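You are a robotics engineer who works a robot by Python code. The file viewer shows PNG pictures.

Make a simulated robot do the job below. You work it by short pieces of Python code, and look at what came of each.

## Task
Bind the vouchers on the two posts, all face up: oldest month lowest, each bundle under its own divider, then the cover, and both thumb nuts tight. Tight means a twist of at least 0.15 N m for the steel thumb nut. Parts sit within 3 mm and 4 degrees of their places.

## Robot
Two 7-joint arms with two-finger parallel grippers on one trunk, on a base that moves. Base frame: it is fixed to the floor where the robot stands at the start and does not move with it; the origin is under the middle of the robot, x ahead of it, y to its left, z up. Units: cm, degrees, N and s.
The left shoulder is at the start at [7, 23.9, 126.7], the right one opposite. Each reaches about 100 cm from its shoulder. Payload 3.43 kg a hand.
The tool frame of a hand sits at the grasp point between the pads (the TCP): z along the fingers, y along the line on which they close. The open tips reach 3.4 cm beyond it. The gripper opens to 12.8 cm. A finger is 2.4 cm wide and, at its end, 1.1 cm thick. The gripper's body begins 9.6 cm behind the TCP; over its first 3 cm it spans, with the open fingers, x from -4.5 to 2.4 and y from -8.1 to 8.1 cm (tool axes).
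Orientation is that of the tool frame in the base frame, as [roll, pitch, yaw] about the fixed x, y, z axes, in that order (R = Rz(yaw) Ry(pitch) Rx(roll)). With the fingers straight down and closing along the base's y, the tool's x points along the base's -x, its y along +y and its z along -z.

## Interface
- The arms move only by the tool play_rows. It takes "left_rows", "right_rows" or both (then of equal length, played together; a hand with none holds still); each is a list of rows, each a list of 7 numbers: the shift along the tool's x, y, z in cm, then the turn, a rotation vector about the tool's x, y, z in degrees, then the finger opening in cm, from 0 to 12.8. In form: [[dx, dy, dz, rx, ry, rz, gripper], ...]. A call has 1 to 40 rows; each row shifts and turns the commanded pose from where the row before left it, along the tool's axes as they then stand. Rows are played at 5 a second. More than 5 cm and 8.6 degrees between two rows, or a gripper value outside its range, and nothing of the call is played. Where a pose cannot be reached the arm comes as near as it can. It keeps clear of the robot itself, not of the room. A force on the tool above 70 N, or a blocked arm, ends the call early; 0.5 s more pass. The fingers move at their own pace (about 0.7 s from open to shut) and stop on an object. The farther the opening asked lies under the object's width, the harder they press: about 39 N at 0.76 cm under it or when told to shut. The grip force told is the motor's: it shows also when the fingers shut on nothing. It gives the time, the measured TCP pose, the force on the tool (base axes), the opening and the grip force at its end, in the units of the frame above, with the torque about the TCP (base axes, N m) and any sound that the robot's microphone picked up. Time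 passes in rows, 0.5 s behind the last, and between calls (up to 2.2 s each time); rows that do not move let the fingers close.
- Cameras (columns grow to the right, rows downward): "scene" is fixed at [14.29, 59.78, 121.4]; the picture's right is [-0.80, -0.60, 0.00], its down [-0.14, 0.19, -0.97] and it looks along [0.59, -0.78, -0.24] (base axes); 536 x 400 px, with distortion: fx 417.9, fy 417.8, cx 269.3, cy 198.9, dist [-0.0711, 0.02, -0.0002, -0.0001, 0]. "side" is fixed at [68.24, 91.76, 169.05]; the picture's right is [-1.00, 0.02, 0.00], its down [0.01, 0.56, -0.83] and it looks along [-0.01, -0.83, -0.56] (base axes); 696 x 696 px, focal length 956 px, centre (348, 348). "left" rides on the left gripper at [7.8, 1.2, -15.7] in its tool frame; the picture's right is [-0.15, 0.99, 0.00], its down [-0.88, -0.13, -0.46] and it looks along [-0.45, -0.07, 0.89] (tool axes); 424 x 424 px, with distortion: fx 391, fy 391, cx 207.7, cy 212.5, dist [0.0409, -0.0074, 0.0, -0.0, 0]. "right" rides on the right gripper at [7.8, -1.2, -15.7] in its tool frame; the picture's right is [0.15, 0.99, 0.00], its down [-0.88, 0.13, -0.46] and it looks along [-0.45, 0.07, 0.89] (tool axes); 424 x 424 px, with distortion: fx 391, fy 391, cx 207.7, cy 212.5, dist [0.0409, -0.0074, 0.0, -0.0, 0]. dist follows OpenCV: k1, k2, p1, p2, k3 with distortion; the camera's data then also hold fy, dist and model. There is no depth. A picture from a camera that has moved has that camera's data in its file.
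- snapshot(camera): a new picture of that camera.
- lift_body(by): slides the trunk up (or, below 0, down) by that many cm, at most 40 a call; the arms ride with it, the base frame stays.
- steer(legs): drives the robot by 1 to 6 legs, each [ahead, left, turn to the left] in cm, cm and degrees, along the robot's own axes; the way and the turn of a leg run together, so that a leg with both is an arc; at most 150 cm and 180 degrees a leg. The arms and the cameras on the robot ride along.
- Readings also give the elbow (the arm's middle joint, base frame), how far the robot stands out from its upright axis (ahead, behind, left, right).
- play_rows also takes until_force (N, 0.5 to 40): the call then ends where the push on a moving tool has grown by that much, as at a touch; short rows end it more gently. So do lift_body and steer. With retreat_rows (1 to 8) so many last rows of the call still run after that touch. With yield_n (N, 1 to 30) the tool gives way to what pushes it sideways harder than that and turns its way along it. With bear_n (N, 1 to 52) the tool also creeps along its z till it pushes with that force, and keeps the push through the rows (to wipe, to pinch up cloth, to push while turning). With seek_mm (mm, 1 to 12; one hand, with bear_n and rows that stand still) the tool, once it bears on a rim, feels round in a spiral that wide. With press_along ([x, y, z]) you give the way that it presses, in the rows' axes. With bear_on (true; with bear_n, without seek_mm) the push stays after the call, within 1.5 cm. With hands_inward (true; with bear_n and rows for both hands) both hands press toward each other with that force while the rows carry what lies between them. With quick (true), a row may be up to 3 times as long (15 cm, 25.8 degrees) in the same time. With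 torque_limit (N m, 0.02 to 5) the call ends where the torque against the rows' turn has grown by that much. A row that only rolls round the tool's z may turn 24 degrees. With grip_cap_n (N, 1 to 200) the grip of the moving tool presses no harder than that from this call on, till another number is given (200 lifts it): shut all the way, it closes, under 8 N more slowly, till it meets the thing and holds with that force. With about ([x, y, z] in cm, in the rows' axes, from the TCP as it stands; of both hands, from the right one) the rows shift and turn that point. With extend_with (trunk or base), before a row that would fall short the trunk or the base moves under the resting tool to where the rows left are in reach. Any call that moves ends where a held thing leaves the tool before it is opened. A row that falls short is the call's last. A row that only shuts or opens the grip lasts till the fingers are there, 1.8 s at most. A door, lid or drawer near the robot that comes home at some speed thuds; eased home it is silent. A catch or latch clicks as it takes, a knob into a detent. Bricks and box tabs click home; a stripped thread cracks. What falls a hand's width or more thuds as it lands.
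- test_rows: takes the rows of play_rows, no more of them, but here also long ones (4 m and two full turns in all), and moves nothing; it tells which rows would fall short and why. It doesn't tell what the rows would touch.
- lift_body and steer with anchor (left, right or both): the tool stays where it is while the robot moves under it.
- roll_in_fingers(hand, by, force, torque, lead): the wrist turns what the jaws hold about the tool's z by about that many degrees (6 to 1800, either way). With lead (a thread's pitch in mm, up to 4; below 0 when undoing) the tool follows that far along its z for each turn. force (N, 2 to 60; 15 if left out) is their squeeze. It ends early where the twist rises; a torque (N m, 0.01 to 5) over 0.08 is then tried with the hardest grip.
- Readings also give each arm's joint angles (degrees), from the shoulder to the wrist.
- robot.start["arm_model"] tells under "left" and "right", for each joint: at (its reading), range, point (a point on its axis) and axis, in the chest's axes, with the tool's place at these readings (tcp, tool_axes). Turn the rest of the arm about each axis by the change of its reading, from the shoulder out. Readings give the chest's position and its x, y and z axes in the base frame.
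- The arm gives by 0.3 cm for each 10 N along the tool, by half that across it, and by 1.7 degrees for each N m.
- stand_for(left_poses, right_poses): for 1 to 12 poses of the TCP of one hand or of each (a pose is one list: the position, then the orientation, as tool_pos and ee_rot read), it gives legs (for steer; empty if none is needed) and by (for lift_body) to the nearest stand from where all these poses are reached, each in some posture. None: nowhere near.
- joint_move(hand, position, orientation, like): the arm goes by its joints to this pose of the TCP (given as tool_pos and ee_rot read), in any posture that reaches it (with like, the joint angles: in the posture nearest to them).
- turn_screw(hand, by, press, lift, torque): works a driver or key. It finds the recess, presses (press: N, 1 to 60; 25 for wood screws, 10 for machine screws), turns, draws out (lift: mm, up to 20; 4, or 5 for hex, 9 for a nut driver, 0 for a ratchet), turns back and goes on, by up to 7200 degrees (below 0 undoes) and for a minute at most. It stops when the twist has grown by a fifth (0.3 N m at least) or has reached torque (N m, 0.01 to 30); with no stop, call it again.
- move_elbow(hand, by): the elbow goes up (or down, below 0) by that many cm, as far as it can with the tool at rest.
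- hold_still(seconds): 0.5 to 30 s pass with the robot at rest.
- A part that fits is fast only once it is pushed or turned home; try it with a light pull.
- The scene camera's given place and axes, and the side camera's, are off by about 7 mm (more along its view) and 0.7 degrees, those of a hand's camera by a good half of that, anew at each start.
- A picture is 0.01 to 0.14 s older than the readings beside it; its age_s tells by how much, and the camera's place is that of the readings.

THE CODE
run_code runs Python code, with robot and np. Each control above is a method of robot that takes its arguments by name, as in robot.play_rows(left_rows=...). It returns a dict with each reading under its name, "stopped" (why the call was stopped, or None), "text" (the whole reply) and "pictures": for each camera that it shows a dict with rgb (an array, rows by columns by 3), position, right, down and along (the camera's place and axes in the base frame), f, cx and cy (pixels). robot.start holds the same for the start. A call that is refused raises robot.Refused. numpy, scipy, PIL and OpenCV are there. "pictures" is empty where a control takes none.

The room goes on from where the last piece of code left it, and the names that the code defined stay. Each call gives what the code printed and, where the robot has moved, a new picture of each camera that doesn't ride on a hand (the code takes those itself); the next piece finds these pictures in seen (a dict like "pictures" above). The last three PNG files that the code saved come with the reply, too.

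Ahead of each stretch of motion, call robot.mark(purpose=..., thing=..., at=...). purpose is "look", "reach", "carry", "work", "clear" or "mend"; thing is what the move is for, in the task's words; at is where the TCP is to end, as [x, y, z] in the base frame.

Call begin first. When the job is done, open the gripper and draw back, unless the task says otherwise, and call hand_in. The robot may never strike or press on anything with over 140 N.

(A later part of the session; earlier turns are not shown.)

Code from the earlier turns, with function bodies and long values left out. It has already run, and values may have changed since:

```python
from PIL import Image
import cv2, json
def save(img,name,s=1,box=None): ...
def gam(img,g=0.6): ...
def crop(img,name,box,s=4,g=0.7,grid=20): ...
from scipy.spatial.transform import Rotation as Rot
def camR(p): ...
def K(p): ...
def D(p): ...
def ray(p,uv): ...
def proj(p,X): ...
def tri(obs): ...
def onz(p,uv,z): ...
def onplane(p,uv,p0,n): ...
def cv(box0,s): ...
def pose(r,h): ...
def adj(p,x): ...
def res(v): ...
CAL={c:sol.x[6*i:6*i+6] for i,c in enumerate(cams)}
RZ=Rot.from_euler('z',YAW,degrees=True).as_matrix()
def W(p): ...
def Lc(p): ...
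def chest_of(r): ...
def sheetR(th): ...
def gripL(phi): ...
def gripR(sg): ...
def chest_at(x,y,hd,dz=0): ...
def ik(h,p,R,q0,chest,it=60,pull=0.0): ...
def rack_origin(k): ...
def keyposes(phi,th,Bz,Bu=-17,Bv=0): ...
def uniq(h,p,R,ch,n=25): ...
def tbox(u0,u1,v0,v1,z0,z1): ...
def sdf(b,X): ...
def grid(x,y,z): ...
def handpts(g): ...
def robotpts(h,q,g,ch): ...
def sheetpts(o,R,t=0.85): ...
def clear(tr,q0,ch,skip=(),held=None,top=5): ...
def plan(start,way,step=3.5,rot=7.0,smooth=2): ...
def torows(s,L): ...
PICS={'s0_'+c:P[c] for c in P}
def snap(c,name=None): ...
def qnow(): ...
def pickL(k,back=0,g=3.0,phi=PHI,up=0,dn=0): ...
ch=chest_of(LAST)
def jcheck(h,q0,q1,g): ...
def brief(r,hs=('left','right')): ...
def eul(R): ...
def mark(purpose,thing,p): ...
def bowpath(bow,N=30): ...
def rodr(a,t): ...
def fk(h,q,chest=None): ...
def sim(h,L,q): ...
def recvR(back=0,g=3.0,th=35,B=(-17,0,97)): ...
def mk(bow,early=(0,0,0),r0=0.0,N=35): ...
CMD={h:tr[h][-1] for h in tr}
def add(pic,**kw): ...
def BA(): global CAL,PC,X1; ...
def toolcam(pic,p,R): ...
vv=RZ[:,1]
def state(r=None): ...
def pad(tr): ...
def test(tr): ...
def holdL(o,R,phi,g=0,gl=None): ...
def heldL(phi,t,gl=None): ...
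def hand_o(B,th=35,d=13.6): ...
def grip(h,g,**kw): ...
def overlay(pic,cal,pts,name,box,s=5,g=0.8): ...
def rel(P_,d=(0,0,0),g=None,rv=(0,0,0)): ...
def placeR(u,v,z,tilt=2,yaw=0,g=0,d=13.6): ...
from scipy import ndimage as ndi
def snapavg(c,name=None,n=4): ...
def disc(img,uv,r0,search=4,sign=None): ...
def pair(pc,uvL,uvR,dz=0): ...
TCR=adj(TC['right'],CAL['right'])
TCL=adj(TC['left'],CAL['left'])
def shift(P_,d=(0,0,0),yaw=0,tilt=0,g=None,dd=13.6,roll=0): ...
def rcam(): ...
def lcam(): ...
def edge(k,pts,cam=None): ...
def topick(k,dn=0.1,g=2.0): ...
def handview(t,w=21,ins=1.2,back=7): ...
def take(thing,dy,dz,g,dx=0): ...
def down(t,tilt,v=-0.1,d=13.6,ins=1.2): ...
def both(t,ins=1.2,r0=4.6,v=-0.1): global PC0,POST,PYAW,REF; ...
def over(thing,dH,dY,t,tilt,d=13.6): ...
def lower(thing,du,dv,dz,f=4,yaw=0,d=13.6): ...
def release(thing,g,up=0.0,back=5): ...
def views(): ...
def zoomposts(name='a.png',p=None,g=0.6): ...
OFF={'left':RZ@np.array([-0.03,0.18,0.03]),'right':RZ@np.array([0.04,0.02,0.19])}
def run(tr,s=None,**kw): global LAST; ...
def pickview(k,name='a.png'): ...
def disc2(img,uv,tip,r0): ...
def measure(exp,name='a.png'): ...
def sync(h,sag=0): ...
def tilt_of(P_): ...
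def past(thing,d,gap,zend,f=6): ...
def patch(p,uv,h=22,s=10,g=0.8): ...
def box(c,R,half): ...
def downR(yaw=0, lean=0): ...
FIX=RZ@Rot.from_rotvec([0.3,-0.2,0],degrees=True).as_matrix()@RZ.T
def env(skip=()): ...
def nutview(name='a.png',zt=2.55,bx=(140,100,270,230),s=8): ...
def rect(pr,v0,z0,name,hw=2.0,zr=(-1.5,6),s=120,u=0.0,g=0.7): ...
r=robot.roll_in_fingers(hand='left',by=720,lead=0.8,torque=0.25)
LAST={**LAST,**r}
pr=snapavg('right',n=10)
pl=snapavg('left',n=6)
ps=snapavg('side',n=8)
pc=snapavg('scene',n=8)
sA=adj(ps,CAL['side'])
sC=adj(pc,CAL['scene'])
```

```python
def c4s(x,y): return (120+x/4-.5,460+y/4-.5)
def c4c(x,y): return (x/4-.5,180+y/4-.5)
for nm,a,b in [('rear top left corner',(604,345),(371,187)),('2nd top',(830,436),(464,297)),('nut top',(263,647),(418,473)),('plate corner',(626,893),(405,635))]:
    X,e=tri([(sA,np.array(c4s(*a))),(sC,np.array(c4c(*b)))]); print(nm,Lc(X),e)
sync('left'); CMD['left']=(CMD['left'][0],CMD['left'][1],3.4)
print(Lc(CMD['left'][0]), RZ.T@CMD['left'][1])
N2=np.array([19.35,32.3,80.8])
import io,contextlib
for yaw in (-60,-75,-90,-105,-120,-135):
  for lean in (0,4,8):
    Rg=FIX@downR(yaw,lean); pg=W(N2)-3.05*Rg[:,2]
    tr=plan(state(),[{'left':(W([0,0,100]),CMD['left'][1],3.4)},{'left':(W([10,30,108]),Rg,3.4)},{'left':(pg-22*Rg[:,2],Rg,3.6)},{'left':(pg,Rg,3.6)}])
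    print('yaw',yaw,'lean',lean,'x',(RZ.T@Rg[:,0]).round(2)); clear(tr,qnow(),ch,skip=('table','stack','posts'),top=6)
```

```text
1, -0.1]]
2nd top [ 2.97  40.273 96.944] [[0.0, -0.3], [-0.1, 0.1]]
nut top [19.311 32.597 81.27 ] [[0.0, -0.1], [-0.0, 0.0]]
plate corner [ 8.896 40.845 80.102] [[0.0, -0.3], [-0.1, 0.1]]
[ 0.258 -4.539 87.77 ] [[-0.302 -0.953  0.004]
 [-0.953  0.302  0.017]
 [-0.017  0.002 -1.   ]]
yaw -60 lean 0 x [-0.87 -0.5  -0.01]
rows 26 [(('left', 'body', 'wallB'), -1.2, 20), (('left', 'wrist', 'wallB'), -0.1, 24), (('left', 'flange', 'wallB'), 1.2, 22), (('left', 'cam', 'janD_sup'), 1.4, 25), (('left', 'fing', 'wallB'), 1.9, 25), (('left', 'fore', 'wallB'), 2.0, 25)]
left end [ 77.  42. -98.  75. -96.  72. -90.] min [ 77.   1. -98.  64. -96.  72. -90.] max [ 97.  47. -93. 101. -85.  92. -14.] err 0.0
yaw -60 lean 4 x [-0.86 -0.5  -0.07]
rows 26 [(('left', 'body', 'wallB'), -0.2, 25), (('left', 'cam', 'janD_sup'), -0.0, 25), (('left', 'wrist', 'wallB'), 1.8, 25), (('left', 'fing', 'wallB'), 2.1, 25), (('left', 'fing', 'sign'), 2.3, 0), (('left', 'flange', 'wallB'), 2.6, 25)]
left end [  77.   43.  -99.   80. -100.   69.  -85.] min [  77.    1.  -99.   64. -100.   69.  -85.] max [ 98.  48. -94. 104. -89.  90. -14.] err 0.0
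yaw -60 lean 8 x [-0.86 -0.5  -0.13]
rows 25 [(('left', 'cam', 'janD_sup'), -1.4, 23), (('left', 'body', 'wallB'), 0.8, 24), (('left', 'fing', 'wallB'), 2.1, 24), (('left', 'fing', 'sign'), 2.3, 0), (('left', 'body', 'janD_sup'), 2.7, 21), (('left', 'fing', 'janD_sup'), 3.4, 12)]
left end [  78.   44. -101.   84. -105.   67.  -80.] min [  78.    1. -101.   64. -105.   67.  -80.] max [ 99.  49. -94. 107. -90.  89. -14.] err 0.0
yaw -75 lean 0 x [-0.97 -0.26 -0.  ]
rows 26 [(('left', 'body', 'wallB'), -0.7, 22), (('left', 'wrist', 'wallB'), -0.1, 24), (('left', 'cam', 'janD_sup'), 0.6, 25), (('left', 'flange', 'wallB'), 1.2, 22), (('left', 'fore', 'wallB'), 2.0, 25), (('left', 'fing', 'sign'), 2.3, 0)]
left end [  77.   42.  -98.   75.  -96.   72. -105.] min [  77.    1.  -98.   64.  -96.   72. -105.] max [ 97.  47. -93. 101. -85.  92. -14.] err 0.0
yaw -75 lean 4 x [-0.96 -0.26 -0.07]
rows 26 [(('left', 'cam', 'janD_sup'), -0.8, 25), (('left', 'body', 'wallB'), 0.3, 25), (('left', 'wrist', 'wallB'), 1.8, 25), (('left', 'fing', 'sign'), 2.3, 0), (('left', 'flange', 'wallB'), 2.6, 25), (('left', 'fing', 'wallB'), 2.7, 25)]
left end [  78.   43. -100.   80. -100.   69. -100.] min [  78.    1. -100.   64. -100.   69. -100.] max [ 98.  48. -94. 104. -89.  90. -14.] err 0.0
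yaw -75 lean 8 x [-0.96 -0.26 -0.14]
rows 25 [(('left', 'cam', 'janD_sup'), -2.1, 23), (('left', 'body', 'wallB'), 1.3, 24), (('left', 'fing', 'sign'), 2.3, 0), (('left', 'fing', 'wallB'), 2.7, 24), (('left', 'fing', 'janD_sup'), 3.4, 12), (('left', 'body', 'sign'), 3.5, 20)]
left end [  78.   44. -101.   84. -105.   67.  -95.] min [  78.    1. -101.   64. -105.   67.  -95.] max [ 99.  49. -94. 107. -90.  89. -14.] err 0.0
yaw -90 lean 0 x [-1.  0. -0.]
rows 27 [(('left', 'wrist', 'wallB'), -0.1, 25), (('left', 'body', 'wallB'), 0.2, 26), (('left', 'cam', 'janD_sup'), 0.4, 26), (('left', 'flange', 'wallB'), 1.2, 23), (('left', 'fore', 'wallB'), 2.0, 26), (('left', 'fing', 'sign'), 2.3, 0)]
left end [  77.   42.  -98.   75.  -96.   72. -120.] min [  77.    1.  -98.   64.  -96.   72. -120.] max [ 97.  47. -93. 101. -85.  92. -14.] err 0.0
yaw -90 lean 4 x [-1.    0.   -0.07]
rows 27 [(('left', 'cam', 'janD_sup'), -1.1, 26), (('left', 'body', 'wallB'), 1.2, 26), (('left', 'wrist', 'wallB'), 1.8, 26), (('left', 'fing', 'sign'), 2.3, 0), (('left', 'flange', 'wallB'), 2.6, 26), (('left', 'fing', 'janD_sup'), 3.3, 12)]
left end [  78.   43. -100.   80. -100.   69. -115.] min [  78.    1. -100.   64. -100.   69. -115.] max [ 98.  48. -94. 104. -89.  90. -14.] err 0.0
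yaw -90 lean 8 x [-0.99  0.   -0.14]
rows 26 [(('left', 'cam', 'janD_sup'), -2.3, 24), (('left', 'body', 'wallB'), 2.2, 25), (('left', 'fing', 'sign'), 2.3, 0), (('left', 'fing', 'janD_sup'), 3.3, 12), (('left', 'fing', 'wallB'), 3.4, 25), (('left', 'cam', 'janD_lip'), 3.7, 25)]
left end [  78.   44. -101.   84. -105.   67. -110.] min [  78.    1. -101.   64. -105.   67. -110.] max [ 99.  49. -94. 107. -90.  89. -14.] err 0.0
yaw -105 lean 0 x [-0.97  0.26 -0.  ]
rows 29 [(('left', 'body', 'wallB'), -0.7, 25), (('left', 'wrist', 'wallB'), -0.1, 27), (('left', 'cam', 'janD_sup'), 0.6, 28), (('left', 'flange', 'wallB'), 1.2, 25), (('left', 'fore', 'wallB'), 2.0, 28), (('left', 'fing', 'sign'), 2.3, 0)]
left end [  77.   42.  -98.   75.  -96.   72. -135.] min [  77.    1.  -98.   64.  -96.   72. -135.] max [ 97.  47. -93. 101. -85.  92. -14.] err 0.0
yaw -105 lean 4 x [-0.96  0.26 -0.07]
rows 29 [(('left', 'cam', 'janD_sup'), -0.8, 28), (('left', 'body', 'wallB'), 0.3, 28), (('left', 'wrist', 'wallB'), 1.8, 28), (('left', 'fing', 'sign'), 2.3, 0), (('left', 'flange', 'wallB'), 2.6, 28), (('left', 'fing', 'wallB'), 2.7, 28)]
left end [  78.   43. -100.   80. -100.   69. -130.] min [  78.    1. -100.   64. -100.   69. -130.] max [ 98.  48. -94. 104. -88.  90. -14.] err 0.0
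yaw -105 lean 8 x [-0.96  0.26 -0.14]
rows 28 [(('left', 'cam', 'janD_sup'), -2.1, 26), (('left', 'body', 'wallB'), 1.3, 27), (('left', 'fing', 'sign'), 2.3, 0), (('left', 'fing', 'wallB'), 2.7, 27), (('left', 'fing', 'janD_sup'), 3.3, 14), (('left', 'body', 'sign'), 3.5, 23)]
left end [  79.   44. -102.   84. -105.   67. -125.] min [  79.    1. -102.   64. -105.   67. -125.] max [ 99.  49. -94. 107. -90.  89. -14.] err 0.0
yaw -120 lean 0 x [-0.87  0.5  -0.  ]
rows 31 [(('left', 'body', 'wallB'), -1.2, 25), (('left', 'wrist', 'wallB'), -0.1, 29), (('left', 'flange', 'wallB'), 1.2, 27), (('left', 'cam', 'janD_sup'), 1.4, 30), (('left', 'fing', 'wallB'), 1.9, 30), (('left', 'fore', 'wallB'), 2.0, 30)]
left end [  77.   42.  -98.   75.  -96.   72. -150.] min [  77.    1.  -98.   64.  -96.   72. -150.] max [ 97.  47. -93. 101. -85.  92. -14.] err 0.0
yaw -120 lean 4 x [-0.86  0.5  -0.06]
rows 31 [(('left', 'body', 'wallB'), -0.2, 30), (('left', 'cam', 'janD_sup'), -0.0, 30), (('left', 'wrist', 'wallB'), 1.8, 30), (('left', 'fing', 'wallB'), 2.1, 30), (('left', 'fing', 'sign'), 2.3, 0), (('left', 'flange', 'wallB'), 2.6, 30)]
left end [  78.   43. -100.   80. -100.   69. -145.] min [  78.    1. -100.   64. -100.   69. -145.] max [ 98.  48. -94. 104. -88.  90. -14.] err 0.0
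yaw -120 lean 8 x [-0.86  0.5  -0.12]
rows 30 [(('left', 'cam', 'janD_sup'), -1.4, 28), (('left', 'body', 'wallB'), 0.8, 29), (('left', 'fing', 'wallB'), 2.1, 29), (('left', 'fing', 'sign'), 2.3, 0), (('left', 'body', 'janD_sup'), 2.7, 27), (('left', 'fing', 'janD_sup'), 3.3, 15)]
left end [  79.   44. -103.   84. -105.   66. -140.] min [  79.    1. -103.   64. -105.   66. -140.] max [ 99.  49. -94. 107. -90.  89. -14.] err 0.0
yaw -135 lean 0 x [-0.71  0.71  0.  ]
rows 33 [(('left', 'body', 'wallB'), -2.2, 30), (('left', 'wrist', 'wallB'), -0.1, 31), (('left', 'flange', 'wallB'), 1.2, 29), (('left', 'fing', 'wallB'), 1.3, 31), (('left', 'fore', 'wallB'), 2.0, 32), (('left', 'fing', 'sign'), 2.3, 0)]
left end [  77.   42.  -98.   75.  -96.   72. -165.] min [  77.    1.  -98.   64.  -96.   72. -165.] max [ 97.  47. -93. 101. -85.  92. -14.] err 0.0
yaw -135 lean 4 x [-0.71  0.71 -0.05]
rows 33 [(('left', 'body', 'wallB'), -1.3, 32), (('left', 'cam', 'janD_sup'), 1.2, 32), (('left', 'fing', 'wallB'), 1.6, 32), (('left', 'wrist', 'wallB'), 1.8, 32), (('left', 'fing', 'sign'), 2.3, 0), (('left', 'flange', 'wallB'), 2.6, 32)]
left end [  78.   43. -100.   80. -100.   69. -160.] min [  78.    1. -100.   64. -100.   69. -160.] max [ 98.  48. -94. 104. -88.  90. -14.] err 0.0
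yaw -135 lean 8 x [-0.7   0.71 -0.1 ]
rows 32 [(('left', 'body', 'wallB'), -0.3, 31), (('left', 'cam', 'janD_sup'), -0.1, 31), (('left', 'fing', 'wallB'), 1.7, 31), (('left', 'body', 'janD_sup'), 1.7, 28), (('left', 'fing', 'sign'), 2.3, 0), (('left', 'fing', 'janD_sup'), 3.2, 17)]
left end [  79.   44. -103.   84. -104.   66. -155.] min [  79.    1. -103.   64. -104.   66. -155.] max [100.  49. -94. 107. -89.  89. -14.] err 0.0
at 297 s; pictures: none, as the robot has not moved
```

```python
E=env(('table','stack','posts','board'))
def leanR(yaw,th): return FIX@downR(yaw,0)@Rot.from_euler('y',th,degrees=True).as_matrix()
def graspP(Rg,th,N=np.array([19.31,32.6,80.0])):
    # lower tip corner 0.25 over the table, nut axis 0.55 from it along the tip edge
    sx=np.sign(-Rg[2,0]) if abs(th)>1 else 1
    k=np.array([sx*(1.2-0.6/np.cos(np.radians(th))),0,3.4])
    return W(N+[0,0,0.25+0.6*np.tan(np.radians(abs(th)))])-Rg@k
res=[]
for yaw in range(-180,181,10):
  for th in range(-45,46,5):
    Rg=leanR(yaw,th); pg=graspP(Rg,th)
    pts={k:(pg+X@Rg.T,r) for k,(X,r) in handpts(3.6).items()}; pts['wrist']=((pg-24.3*Rg[:,2])[None],4.8)
    w=min((sdf(b,X).min()-r,a,k) for a,(X,r) in pts.items() if a!='fing' for k,b in E.items())
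    wf=min((sdf(b,pts['fing'][0]).min(),k) for k,b in E.items())
    res.append((yaw,th,w,wf))
for th in range(-45,46,5):
    b=sorted([x for x in res if x[1]==th],key=lambda x:-x[2][0])[:3]
    print(th,[(x[0],round(x[2][0],1),x[2][1],x[2][2],round(x[3][0],1)) for x in b], (RZ.T@-leanR(b[0][0],th)[:,2]).round(2))
t,Rt,J,A=fk('left',qnow()['left'],ch); print((J-t)@Rt)
```

```text
-45 [(-160, np.float64(0.3), 'body', 'wallB', np.float64(1.6)), (-140, np.float64(-0.1), 'body', 'janD_sup', np.float64(1.8)), (-150, np.float64(-0.1), 'body', 'janD_sup', np.float64(1.6))] [-0.24  0.66  0.71]
-40 [(-150, np.float64(0.1), 'body', 'janD_sup', np.float64(1.6)), (-160, np.float64(-0.0), 'body', 'wallB', np.float64(1.5)), (-140, np.float64(-0.1), 'body', 'janD_sup', np.float64(1.7))] [-0.32  0.55  0.77]
-35 [(-150, np.float64(0.0), 'body', 'janD_sup', np.float64(1.5)), (-140, np.float64(-0.2), 'flange', 'janD_sup', np.float64(1.6)), (-160, np.float64(-0.4), 'body', 'wallB', np.float64(1.5))] [-0.29  0.49  0.82]
-30 [(-150, np.float64(0.3), 'body', 'janD_sup', np.float64(1.4)), (-140, np.float64(0.0), 'body', 'janD_sup', np.float64(1.5)), (-50, np.float64(-0.6), 'flange', 'janD_sup', np.float64(1.7))] [-0.25  0.43  0.87]
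-25 [(-140, np.float64(0.2), 'body', 'janD_sup', np.float64(1.5)), (-50, np.float64(-0.1), 'cam', 'janD_sup', np.float64(1.6)), (-150, np.float64(-0.2), 'body', 'wallB', np.float64(1.4))] [-0.27  0.32  0.91]
-20 [(-140, np.float64(0.2), 'body', 'wallB', np.float64(1.4)), (-50, np.float64(0.0), 'cam', 'janD_sup', np.float64(1.6)), (-150, np.float64(-0.8), 'body', 'wallB', np.float64(1.4))] [-0.22  0.26  0.94]
-15 [(-50, np.float64(-0.2), 'cam', 'janD_sup', np.float64(1.5)), (-140, np.float64(-0.5), 'body', 'wallB', np.float64(1.4)), (-40, np.float64(-0.5), 'body', 'wallB', np.float64(1.4))] [-0.2  -0.17  0.96]
-10 [(-130, np.float64(-0.5), 'body', 'wallB', np.float64(1.5)), (-50, np.float64(-0.5), 'body', 'wallB', np.float64(1.5)), (-60, np.float64(-0.9), 'cam', 'janD_sup', np.float64(1.7))] [-0.14  0.11  0.98]
-5 [(-70, np.float64(-0.3), 'cam', 'janD_sup', np.float64(2.0)), (-110, np.float64(-0.3), 'cam', 'janD_sup', np.float64(2.0)), (-120, np.float64(-0.6), 'body', 'wallB', np.float64(1.7))] [-0.09 -0.04  1.  ]
0 [(-90, np.float64(-0.6), 'wrist', 'wallB', np.float64(2.9)), (-100, np.float64(-1.0), 'body', 'wallB', np.float64(2.3)), (-80, np.float64(-1.0), 'body', 'wallB', np.float64(2.3))] [-0.   -0.01  1.  ]
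5 [(-80, np.float64(-1.8), 'wrist', 'wallB', np.float64(2.4)), (-100, np.float64(-1.8), 'wrist', 'wallB', np.float64(2.4)), (-90, np.float64(-1.8), 'wrist', 'wallB', np.float64(3.0))] [0.08 0.01 1.  ]
10 [(40, np.float64(-1.3), 'body', 'wallB', np.float64(1.3)), (140, np.float64(-1.3), 'body', 'wallB', np.float64(1.3)), (130, np.float64(-1.7), 'cam', 'wallB', np.float64(1.5))] [-0.12  0.13  0.99]
15 [(130, np.float64(-0.3), 'cam', 'wallB', np.float64(1.5)), (50, np.float64(-0.3), 'cam', 'wallB', np.float64(1.5)), (40, np.float64(-0.5), 'body', 'wallB', np.float64(1.4))] [-0.2  -0.17  0.96]
20 [(90, np.float64(0.9), 'flange', 'janD_sup', np.float64(3.0)), (50, np.float64(0.7), 'body', 'janD_sup', np.float64(1.6)), (130, np.float64(0.7), 'body', 'janD_sup', np.float64(1.6))] [-0.35 -0.    0.94]
25 [(140, np.float64(0.2), 'body', 'janD_sup', np.float64(1.5)), (40, np.float64(0.2), 'body', 'janD_sup', np.float64(1.5)), (60, np.float64(-0.0), 'body', 'janD_sup', np.float64(1.9))] [-0.27 -0.33  0.9 ]
30 [(30, np.float64(0.3), 'body', 'janD_sup', np.float64(1.4)), (40, np.float64(0.0), 'body', 'janD_sup', np.float64(1.5)), (140, np.float64(0.0), 'body', 'janD_sup', np.float64(1.5))] [-0.25  0.43  0.87]
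35 [(30, np.float64(0.0), 'body', 'janD_sup', np.float64(1.5)), (40, np.float64(-0.2), 'flange', 'janD_sup', np.float64(1.6)), (20, np.float64(-0.4), 'body', 'wallB', np.float64(1.5))] [-0.29  0.49  0.82]
40 [(30, np.float64(0.1), 'body', 'janD_sup', np.float64(1.6)), (20, np.float64(-0.0), 'body', 'wallB', np.float64(1.5)), (40, np.float64(-0.1), 'body', 'janD_sup', np.float64(1.7))] [-0.32  0.55  0.77]
45 [(20, np.float64(0.3), 'body', 'wallB', np.float64(1.6)), (40, np.float64(-0.1), 'body', 'janD_sup', np.float64(1.8)), (30, np.float64(-0.1), 'body', 'janD_sup', np.float64(1.6))] [-0.24  0.66  0.71]
[[-30.874  55.125 -38.303]
 [-38.423  54.168 -38.196]
 [-37.069  41.607 -35.829]
 [-30.689  12.713 -29.961]
 [-21.557   6.548 -27.653]
 [ -0.004   0.004 -23.601]
 [ -0.002   0.001 -18.101]]
at 297 s; pictures: none, as the robot has not moved
```

```python
E['plate']=tbox(-14,8.9,26,40.9,80,80.4); E['pillar']=tbox(3.5,5.6,27,40,80,91)
def graspP(Rg,th,N=np.array([19.31,32.6,80.0]),low=0.25):
    # lower tip corner 'low' over the table; nut axis a little behind/before that corner
    sx=np.sign(-Rg[2,0]); k=np.array([sx*1.2,0,3.4]); hd=Rg[:,2]*[1,1,0]; hd/=np.linalg.norm(hd)
    return W(N+[0,0,low])+hd*(abs(th)-45)/45*1.0-Rg@k
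res=[]
for yaw in range(0,61,5):
  for th in range(40,86,5):
    Rg=leanR(yaw,th); pg=graspP(Rg,th)
    pts={k:(pg+X@Rg.T,r) for k,(X,r) in handpts(3.6).items()}; pts['wrist']=((pg-23.6*Rg[:,2])[None],4.8)
    w=sorted((round(float(sdf(b,X).min()-r),1),a,k) for a,(X,r) in pts.items() if a!='fing' for k,b in E.items())
    wf=min((round(float(sdf(b,pts['fing'][0]).min()),1),k) for k,b in E.items())
    res.append((yaw,th,w[0],wf,w[1],round(float(min(X[:,2].min()-r for a,(X,r) in pts.items() if a!='fing')-80),1)))
for th in range(40,86,5):
    for b in sorted([x for x in res if x[1]==th],key=lambda x:-x[2][0])[:2]: print(b)
crop(pc['rgb'],'a.png',(0,0,536,400),2,grid=50)
for P_ in [(8,55,95),(8,60,90),(0,60,100),(-5,65,110),(-15,70,115),(12,48,85)]: print(P_,proj(sC,W(P_)))
print(Lc(onz(sC,(20,392),78)), Lc(onz(sC,(27,365),78)), list(PICS.keys()))
```

```text
(25, 40, (0.5, 'body', 'wallB'), (1.3, 'wallB'), (0.9, 'body', 'janD_sup'), 9.2)
(30, 40, (0.0, 'body', 'janD_sup'), (1.3, 'wallB'), (1.0, 'body', 'janD_lip'), 9.2)
(25, 45, (0.8, 'body', 'janD_sup'), (1.4, 'wallB'), (0.9, 'body', 'wallB'), 8.1)
(30, 45, (0.2, 'body', 'janD_sup'), (1.3, 'wallB'), (1.0, 'body', 'janD_lip'), 8.1)
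(25, 50, (0.8, 'body', 'janD_sup'), (1.4, 'wallB'), (1.3, 'body', 'wallB'), 7.0)
(20, 50, (0.4, 'body', 'wallB'), (1.4, 'wallB'), (1.6, 'body', 'janD_sup'), 7.0)
(25, 55, (0.9, 'body', 'janD_sup'), (1.4, 'wallB'), (1.6, 'body', 'wallB'), 5.8)
(20, 55, (0.7, 'body', 'wallB'), (1.4, 'wallB'), (2.2, 'body', 'janD_sup'), 5.8)
(25, 60, (1.7, 'body', 'janD_sup'), (1.4, 'wallB'), (2.0, 'body', 'pillar'), 4.6)
(20, 60, (1.0, 'body', 'wallB'), (1.4, 'wallB'), (2.8, 'body', 'janD_sup'), 4.6)
(25, 65, (2.0, 'body', 'pillar'), (1.5, 'wallB'), (2.3, 'body', 'wallB'), 3.4)
(20, 65, (1.2, 'body', 'wallB'), (1.5, 'wallB'), (3.0, 'body', 'pillar'), 3.4)
(25, 70, (2.0, 'body', 'pillar'), (1.5, 'wallB'), (2.5, 'body', 'wallB'), 2.1)
(20, 70, (1.4, 'body', 'wallB'), (1.5, 'wallB'), (3.1, 'body', 'pillar'), 2.1)
(25, 75, (2.0, 'body', 'pillar'), (1.5, 'wallB'), (2.1, 'body', 'plate'), 0.8)
(20, 75, (1.6, 'body', 'wallB'), (1.5, 'wallB'), (2.2, 'body', 'plate'), 0.8)
(20, 80, (1.2, 'body', 'plate'), (1.6, 'wallB'), (1.7, 'body', 'wallB'), -0.5)
(25, 80, (0.9, 'body', 'plate'), (1.6, 'wallB'), (1.9, 'body', 'wood'), -0.5)
(15, 85, (0.7, 'body', 'wallB'), (1.6, 'wallB'), (0.7, 'body', 'wood'), -1.7)
(20, 85, (0.6, 'body', 'plate'), (1.6, 'wallB'), (0.7, 'body', 'wood'), -1.7)
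(8, 55, 95) [  4.326 291.725]
(8, 60, 90) [-28.392 340.387]
(0, 60, 100) [-15.23  286.572]
(-5, 65, 110) [-67.687 220.349]
(-15, 70, 115) [-115.38   191.402]
(12, 48, 85) [ 47.687 325.564]
[ 9.365 54.923 78.   ] [15.061 50.947 78.   ] ['s0_scene', 's0_side', 's0_left', 's0_right', 's1_left', 's1_right', 's2_left', 's3_left', 's3_right', 's4_left', 's4_right', 's4_side', 's4_scene', 's5_left', 's5_right', 's6_left', 's7_left', 's8_left', 's9_left']
at 297 s; pictures: a.png
```

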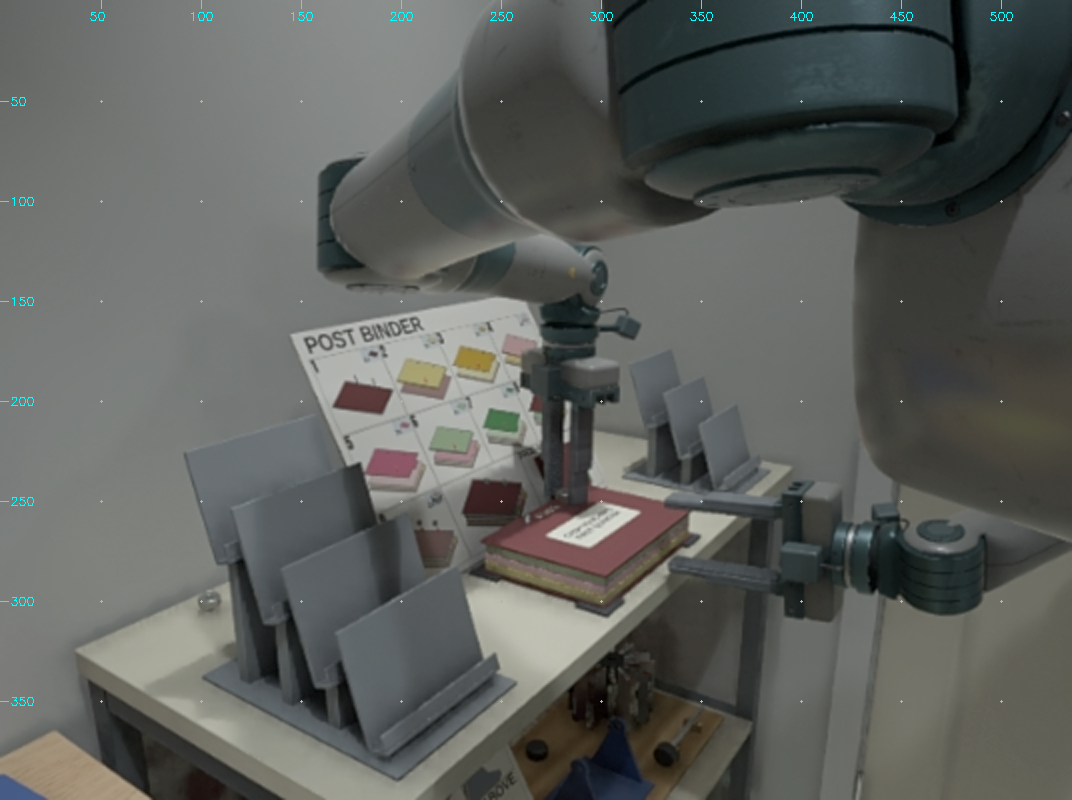

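```python
ps=snapavg('side',n=10); pc=snapavg('scene',n=10); sA=adj(ps,CAL['side']); sC=adj(pc,CAL['scene'])
def rectT(cam,p,R,name,y=0,xr=(-9,13),zr=(-30,5),s=30,g=0.6):
    xs=xr[0]+np.arange(int((xr[1]-xr[0])*s))/s; zs=zr[0]+np.arange(int((zr[1]-zr[0])*s))/s
    X,Z=np.meshgrid(xs,zs); Pw=p+np.stack([X.ravel(),np.full(X.size,y),Z.ravel()],1)@R.T
    uv=np.array(proj(cam,Pw)).reshape(X.shape+(2,)).astype(np.float32)
    im=np.ascontiguousarray(cv2.remap(gam(cam['rgb'],g),uv[...,0],uv[...,1],cv2.INTER_CUBIC))
    for x in range(xr[0]+1,xr[1]):
        cv2.putText(im,str(x),(int((x-xr[0])*s)-6,12),0,0.4,(0,255,255),1)
        for z in range(zr[0]+1,zr[1]):
            cv2.circle(im,(int((x-xr[0])*s),int((z-zr[0])*s)),1,(0,255,255),-1); cv2.putText(im,str(z),(0,int((z-zr[0])*s)+4),0,0.4,(0,255,255),1)
    Image.fromarray(im).save(name); print('view dir in tool',R.T@((p-16*R[:,2])-cam['position'])/np.linalg.norm((p-16*R[:,2])-cam['position']))
p,R_=pose(LAST,'left'); rectT(sC,p,R_,'a.png',y=1.2)
crop(pc['rgb'],'b.png',(320,225,500,320),6,g=0.6)
crop(ps['rgb'],'c.png',(120,0,320,696),2,g=0.8,grid=50)
```

```text
view dir in tool [ 0.647 -0.745  0.164]
at 297 s; pictures: a.png, b.png, c.png
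```

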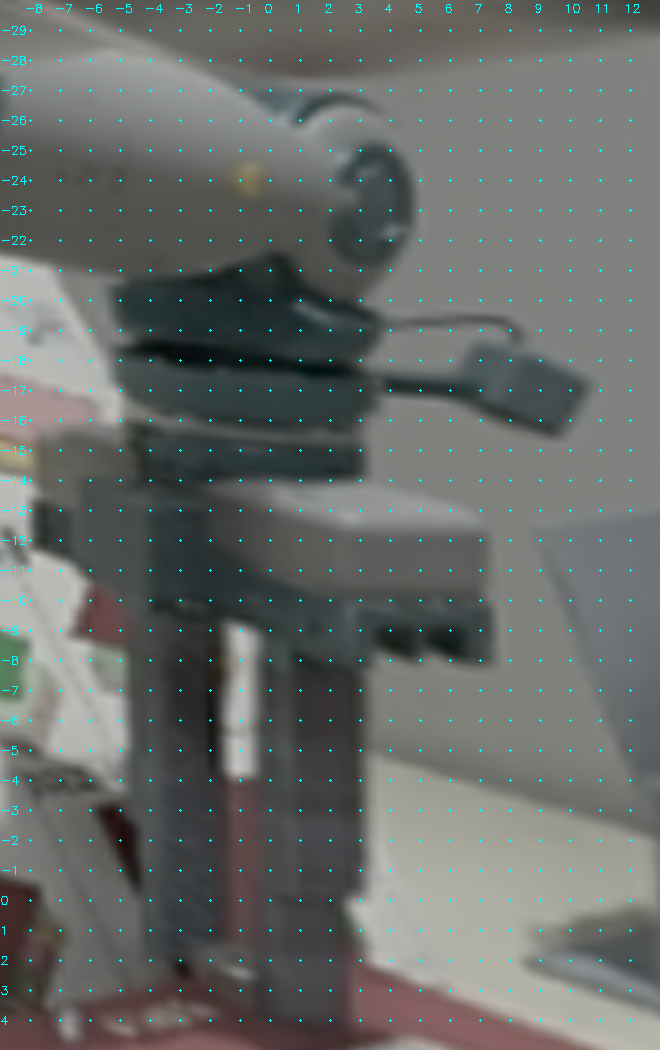

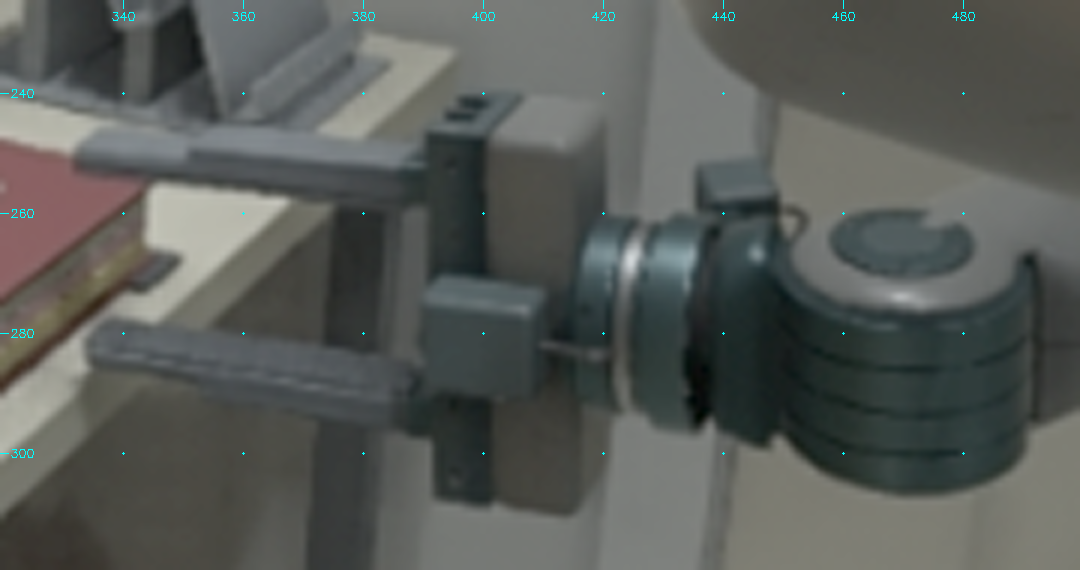

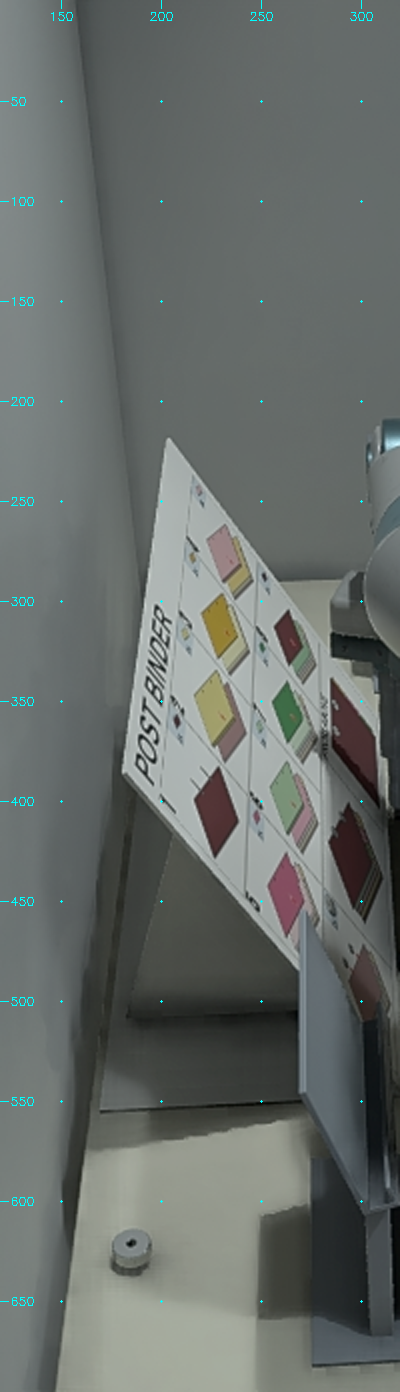

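```python
def boxc(c,R,h): return np.array([c+R@(np.array([a,b,d])*h) for a in(-1,1) for b in(-1,1) for d in(-1,1)])
EDG=[(i,j) for i in range(8) for j in range(i+1,8) if bin(i^j).count('1')==1]
def hboxes(h):
    T=TCL if h=='left' else TCR; Rc=camR(T); I=np.eye(3)
    return {'body':(np.array([0,0,-12.1]),I,np.array([2.4,6.8,2.5])),'sbox':(np.array([-3.4,0,-11.7]),I,np.array([1.1,1.8,1.8])),'cam':(T['position']-1.0*Rc[:,2],Rc,np.array([1.25,1.25,1.0]))}
def wire(cam,h,name,bx,s):
    p,R=pose(LAST,h); im=np.ascontiguousarray(cv2.resize(gam(cam['rgb'][bx[1]:bx[3],bx[0]:bx[2]],0.6),None,fx=s,fy=s,interpolation=cv2.INTER_CUBIC))
    f=lambda X:[tuple(int(round(v)) for v in (np.array(q)-bx[:2]+.5)*s) for q in proj(cam,p+X@R.T)]
    for k,b in hboxes(h).items():
        Q=f(boxc(*b))
        for i,j in EDG: cv2.line(im,Q[i],Q[j],(255,255,0),1)
    th=np.linspace(0,2*np.pi,40)
    for z,r_ in[(-15,3.1),(-17,3.3),(-19.5,3.4)]:
        Q=f(np.stack([r_*np.cos(th),r_*np.sin(th),0*th+z],1))
        for a,b in zip(Q[:-1],Q[1:]): cv2.line(im,a,b,(255,0,0),1)
    c=f(np.array([[0,0,-23.6],[0,0,-23.6]]))[0]; d=(p-23.6*R[:,2]-cam['position'])@cam['along']; cv2.circle(im,c,int(4.2*cam['f']/d*s),(0,255,0),1)
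    Image.fromarray(im).save(name)
wire(sC,'left','a.png',(240,110,340,260),7); wire(sC,'right','b.png',(370,225,500,320),8)
print(Lc(tri([(sA,np.array(c4s(599,345))),(sC,np.array(c4c(369,187)))])[0]))
# wall corner
def edge_x(img,y,x0,w=6):
    row=img[y-3:y+4,x0-w:x0+w+1].astype(float).mean((0,2)); g=np.abs(np.gradient(ndi.gaussian_filter1d(row,0.7))); i=g[1:-1].argmax()+1
    return x0-w+i+0.5*(g[i-1]-g[i+1])/(g[i-1]-2*g[i]+g[i+1])
for y in (10,60,110,160,210):
    x=edge_x(ps['rgb'],y,int(157.5+y*0.108)); print(y,round(x,1),[Lc(onplane(sA,(x,y),W([0,v,0]),vv)).round(2) for v in(-47,-48)])
s0=PICS['s0_scene']; crop(s0['rgb'],'c.png',(230,0,400,200),5,g=0.6)
for uv in [(169,532),(158,620),(148,690)]: print(Lc(onz(sA,(edge_x(ps['rgb'],uv[1],uv[0],4),uv[1]),80.0)))
```

```text
[  8.622  40.218 100.421]
10 157.9 [array([ 24.72, -47.  , 129.97]), array([ 24.84, -48.  , 129.72])]
60 163.4 [array([ 24.73, -47.  , 122.15]), array([ 24.86, -48.  , 121.85])]
110 168.9 [array([ 24.75, -47.  , 113.86]), array([ 24.88, -48.  , 113.5 ])]
160 174.3 [array([ 24.78, -47.  , 105.05]), array([ 24.91, -48.  , 104.64])]
210 179.9 [array([ 24.79, -47.  ,  95.68]), array([ 24.92, -48.  ,  95.21])]
[22.941 16.61  80.   ]
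[22.909 31.099 80.   ]
[22.871 40.772 80.   ]
at 297 s; pictures: a.png, b.png, c.png
```

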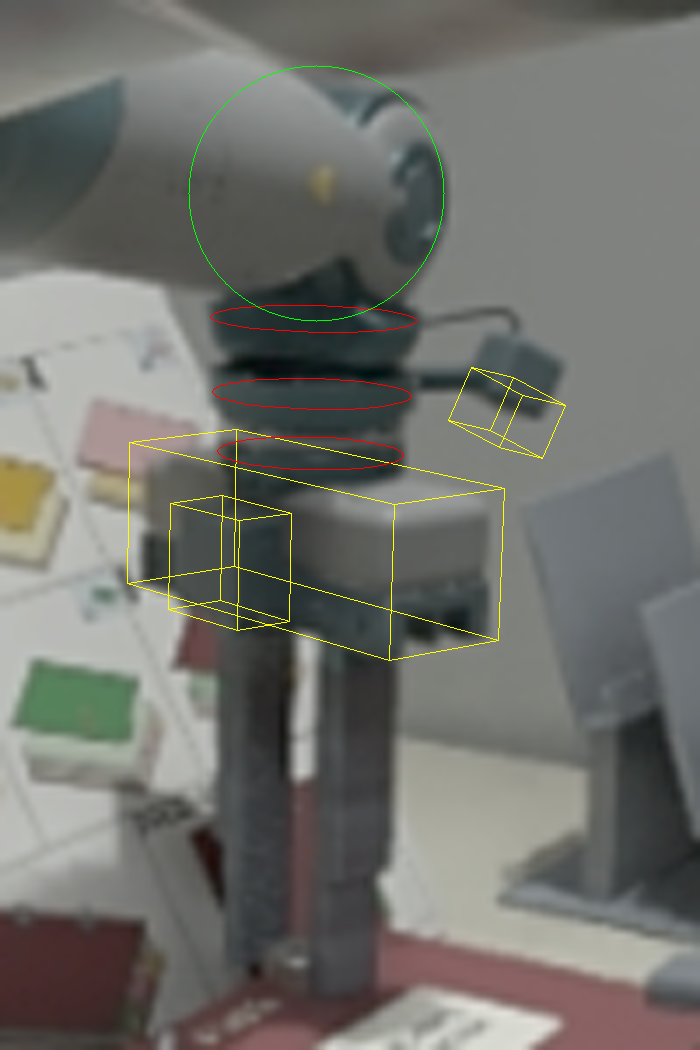

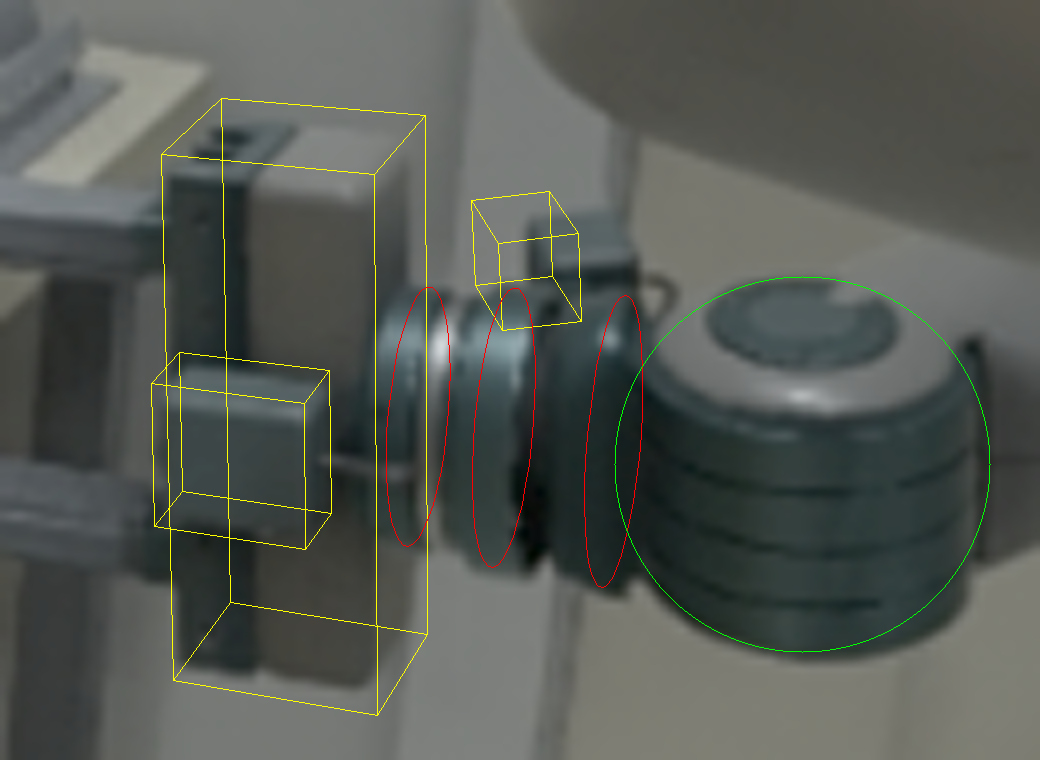

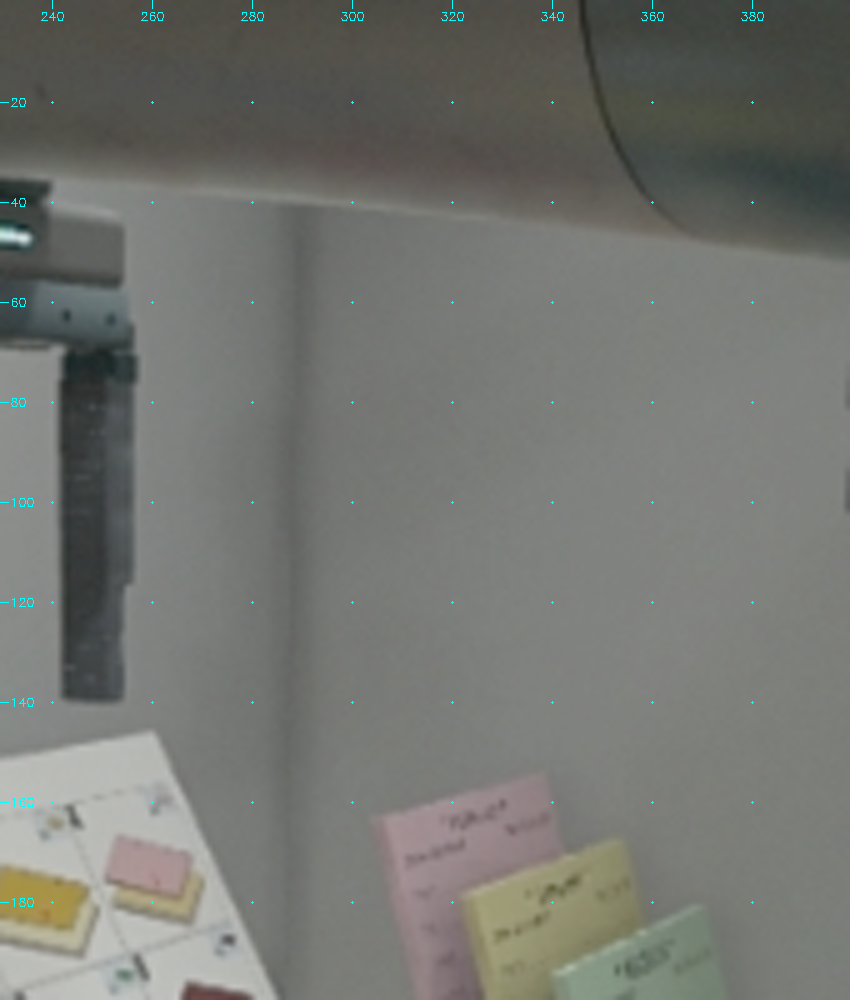

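```python
_hp=handpts
def handpts(g):
    o=_hp(g); ls=np.linspace; Rc=camR(TCL)
    o['body']=(np.vstack([grid([-2.4,0,2.4],ls(-6.8,6.8,11),[-9.6,-12,-14.6]),grid([-4.5],ls(-1.8,1.8,3),[-9.8,-13.5])]),0)
    o['cam']=(TCL['position']-2.3*Rc[:,2]+grid([-1.3,0,1.3],[-1.3,0,1.3],[-1.1,0,1.1])@Rc.T,0); return o
_env2=env
def env(skip=()):
    E=_env2(skip); E['wallB']=tbox(24.8,40,-100,150,0,250); E['nut1']=tbox(-1.1,1.1,-5.2,-3,84,85.3); return {k:b for k,b in E.items() if k not in skip}
Ry=lambda y: FIX@downR(y,0)
way=[{'left':(W([0.1,-4.3,92.0]),Ry(-18),3.6),'step':2.2},
     {'left':(W([0.5,7,101]),Ry(-38),3.8),'step':4.2},
     {'left':(W([4,20,107.3]),Ry(-62),4.0),'step':4.2},
     {'left':(W([11,29.5,107.5]),Ry(-82),4.0),'step':4.2},
     {'left':(W([16,32.3,102.5]),Ry(-90),4.0),'step':4},
     {'left':(W([17.6,32.35,95]),Ry(-90),4.0),'step':3},
     {'left':(W([18.6,32.35,89.5]),Ry(-90),4.0),'step':2}]
tr=plan(state(),way); test(tr); q=clear(tr,qnow(),ch,skip=('posts','stack'),top=9)
print(np.degrees(Rot.from_matrix(CMD['left'][1].T@Ry(-18)).as_rotvec()))
```

```text
every row is in reach
rows 23 [(('left', 'fing', 'nut1'), 0.2, 0), (('left', 'wrist', 'wallB'), 1.5, 22), (('left', 'body', 'wallB'), 1.7, 22), (('left', 'fing', 'sign'), 2.2, 0), (('left', 'flange', 'wallB'), 2.8, 22), (('left', 'fore', 'wallB'), 3.4, 22), (('left', 'fing', 'janD_sup'), 4.1, 13), (('left', 'fing', 'board'), 4.3, 0), (('left', 'body', 'sign'), 4.5, 22)]
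left end [  81.   44.  -97.   81.  -95.   77. -118.] min [  80.    1.  -97.   64.  -97.   77. -118.] max [ 96.  48. -92. 103. -85.  91. -18.] err 0.0
[0.202 0.653 0.4  ]
at 297 s; pictures: scene, side
```

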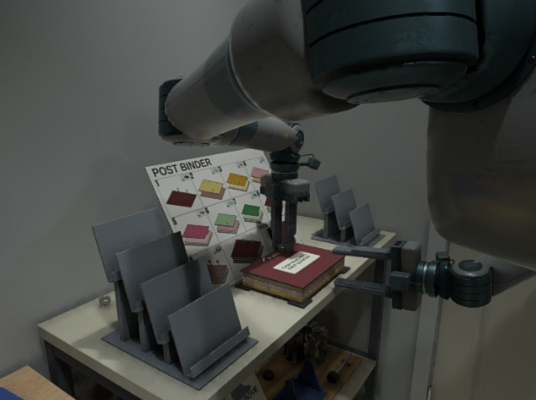

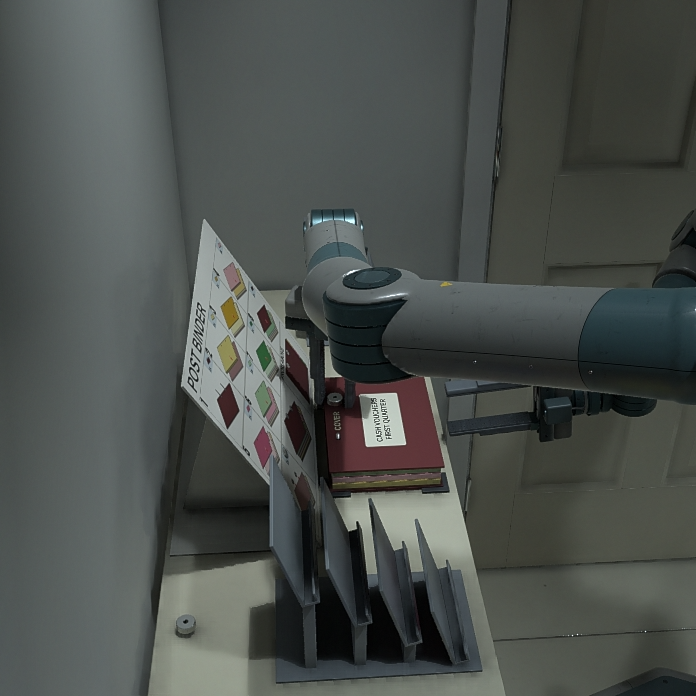

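```python
way[0]={'left':(W([0.22,-4.5,92.0]),Ry(-18),3.7),'step':2.2}
way2=way[:5]+[{'left':(W([17.6,32.35,93]),Ry(-90),4.0),'step':2.6}]
tr=plan(state(),way2)
mark('reach','second thumb nut',W([19.3,32.55,83.85]))
r=run(tr)
pl=snapavg('left',n=6); crop(pl['rgb'],'a.png',(0,0,424,424),2.4)
pr=snapavg('right',n=10); raw,vs,zs=rect(pr,0,85,'b.png',zr=(-2,2),hw=6,s=100)
print(proj(lcam(),W([19.35,32.3,81.25])))
```

```text
t 302.8 stopped None chest z 127.01 []
  left [17.112 32.863 92.74 ] F [0.5, -0.3, -0.1] T [0.02, 0.02, -0.01] gap 4.0 0.0 q [  82.   47.  -93.   87.  -95.   81. -114.] elb [  0.  62. 122.]
  err left [-0.488  0.513 -0.26 ] [-0.2 -0.   0.2]
[206.275 158.332]
at 303 s; pictures: scene, side, a.png, b.png
```

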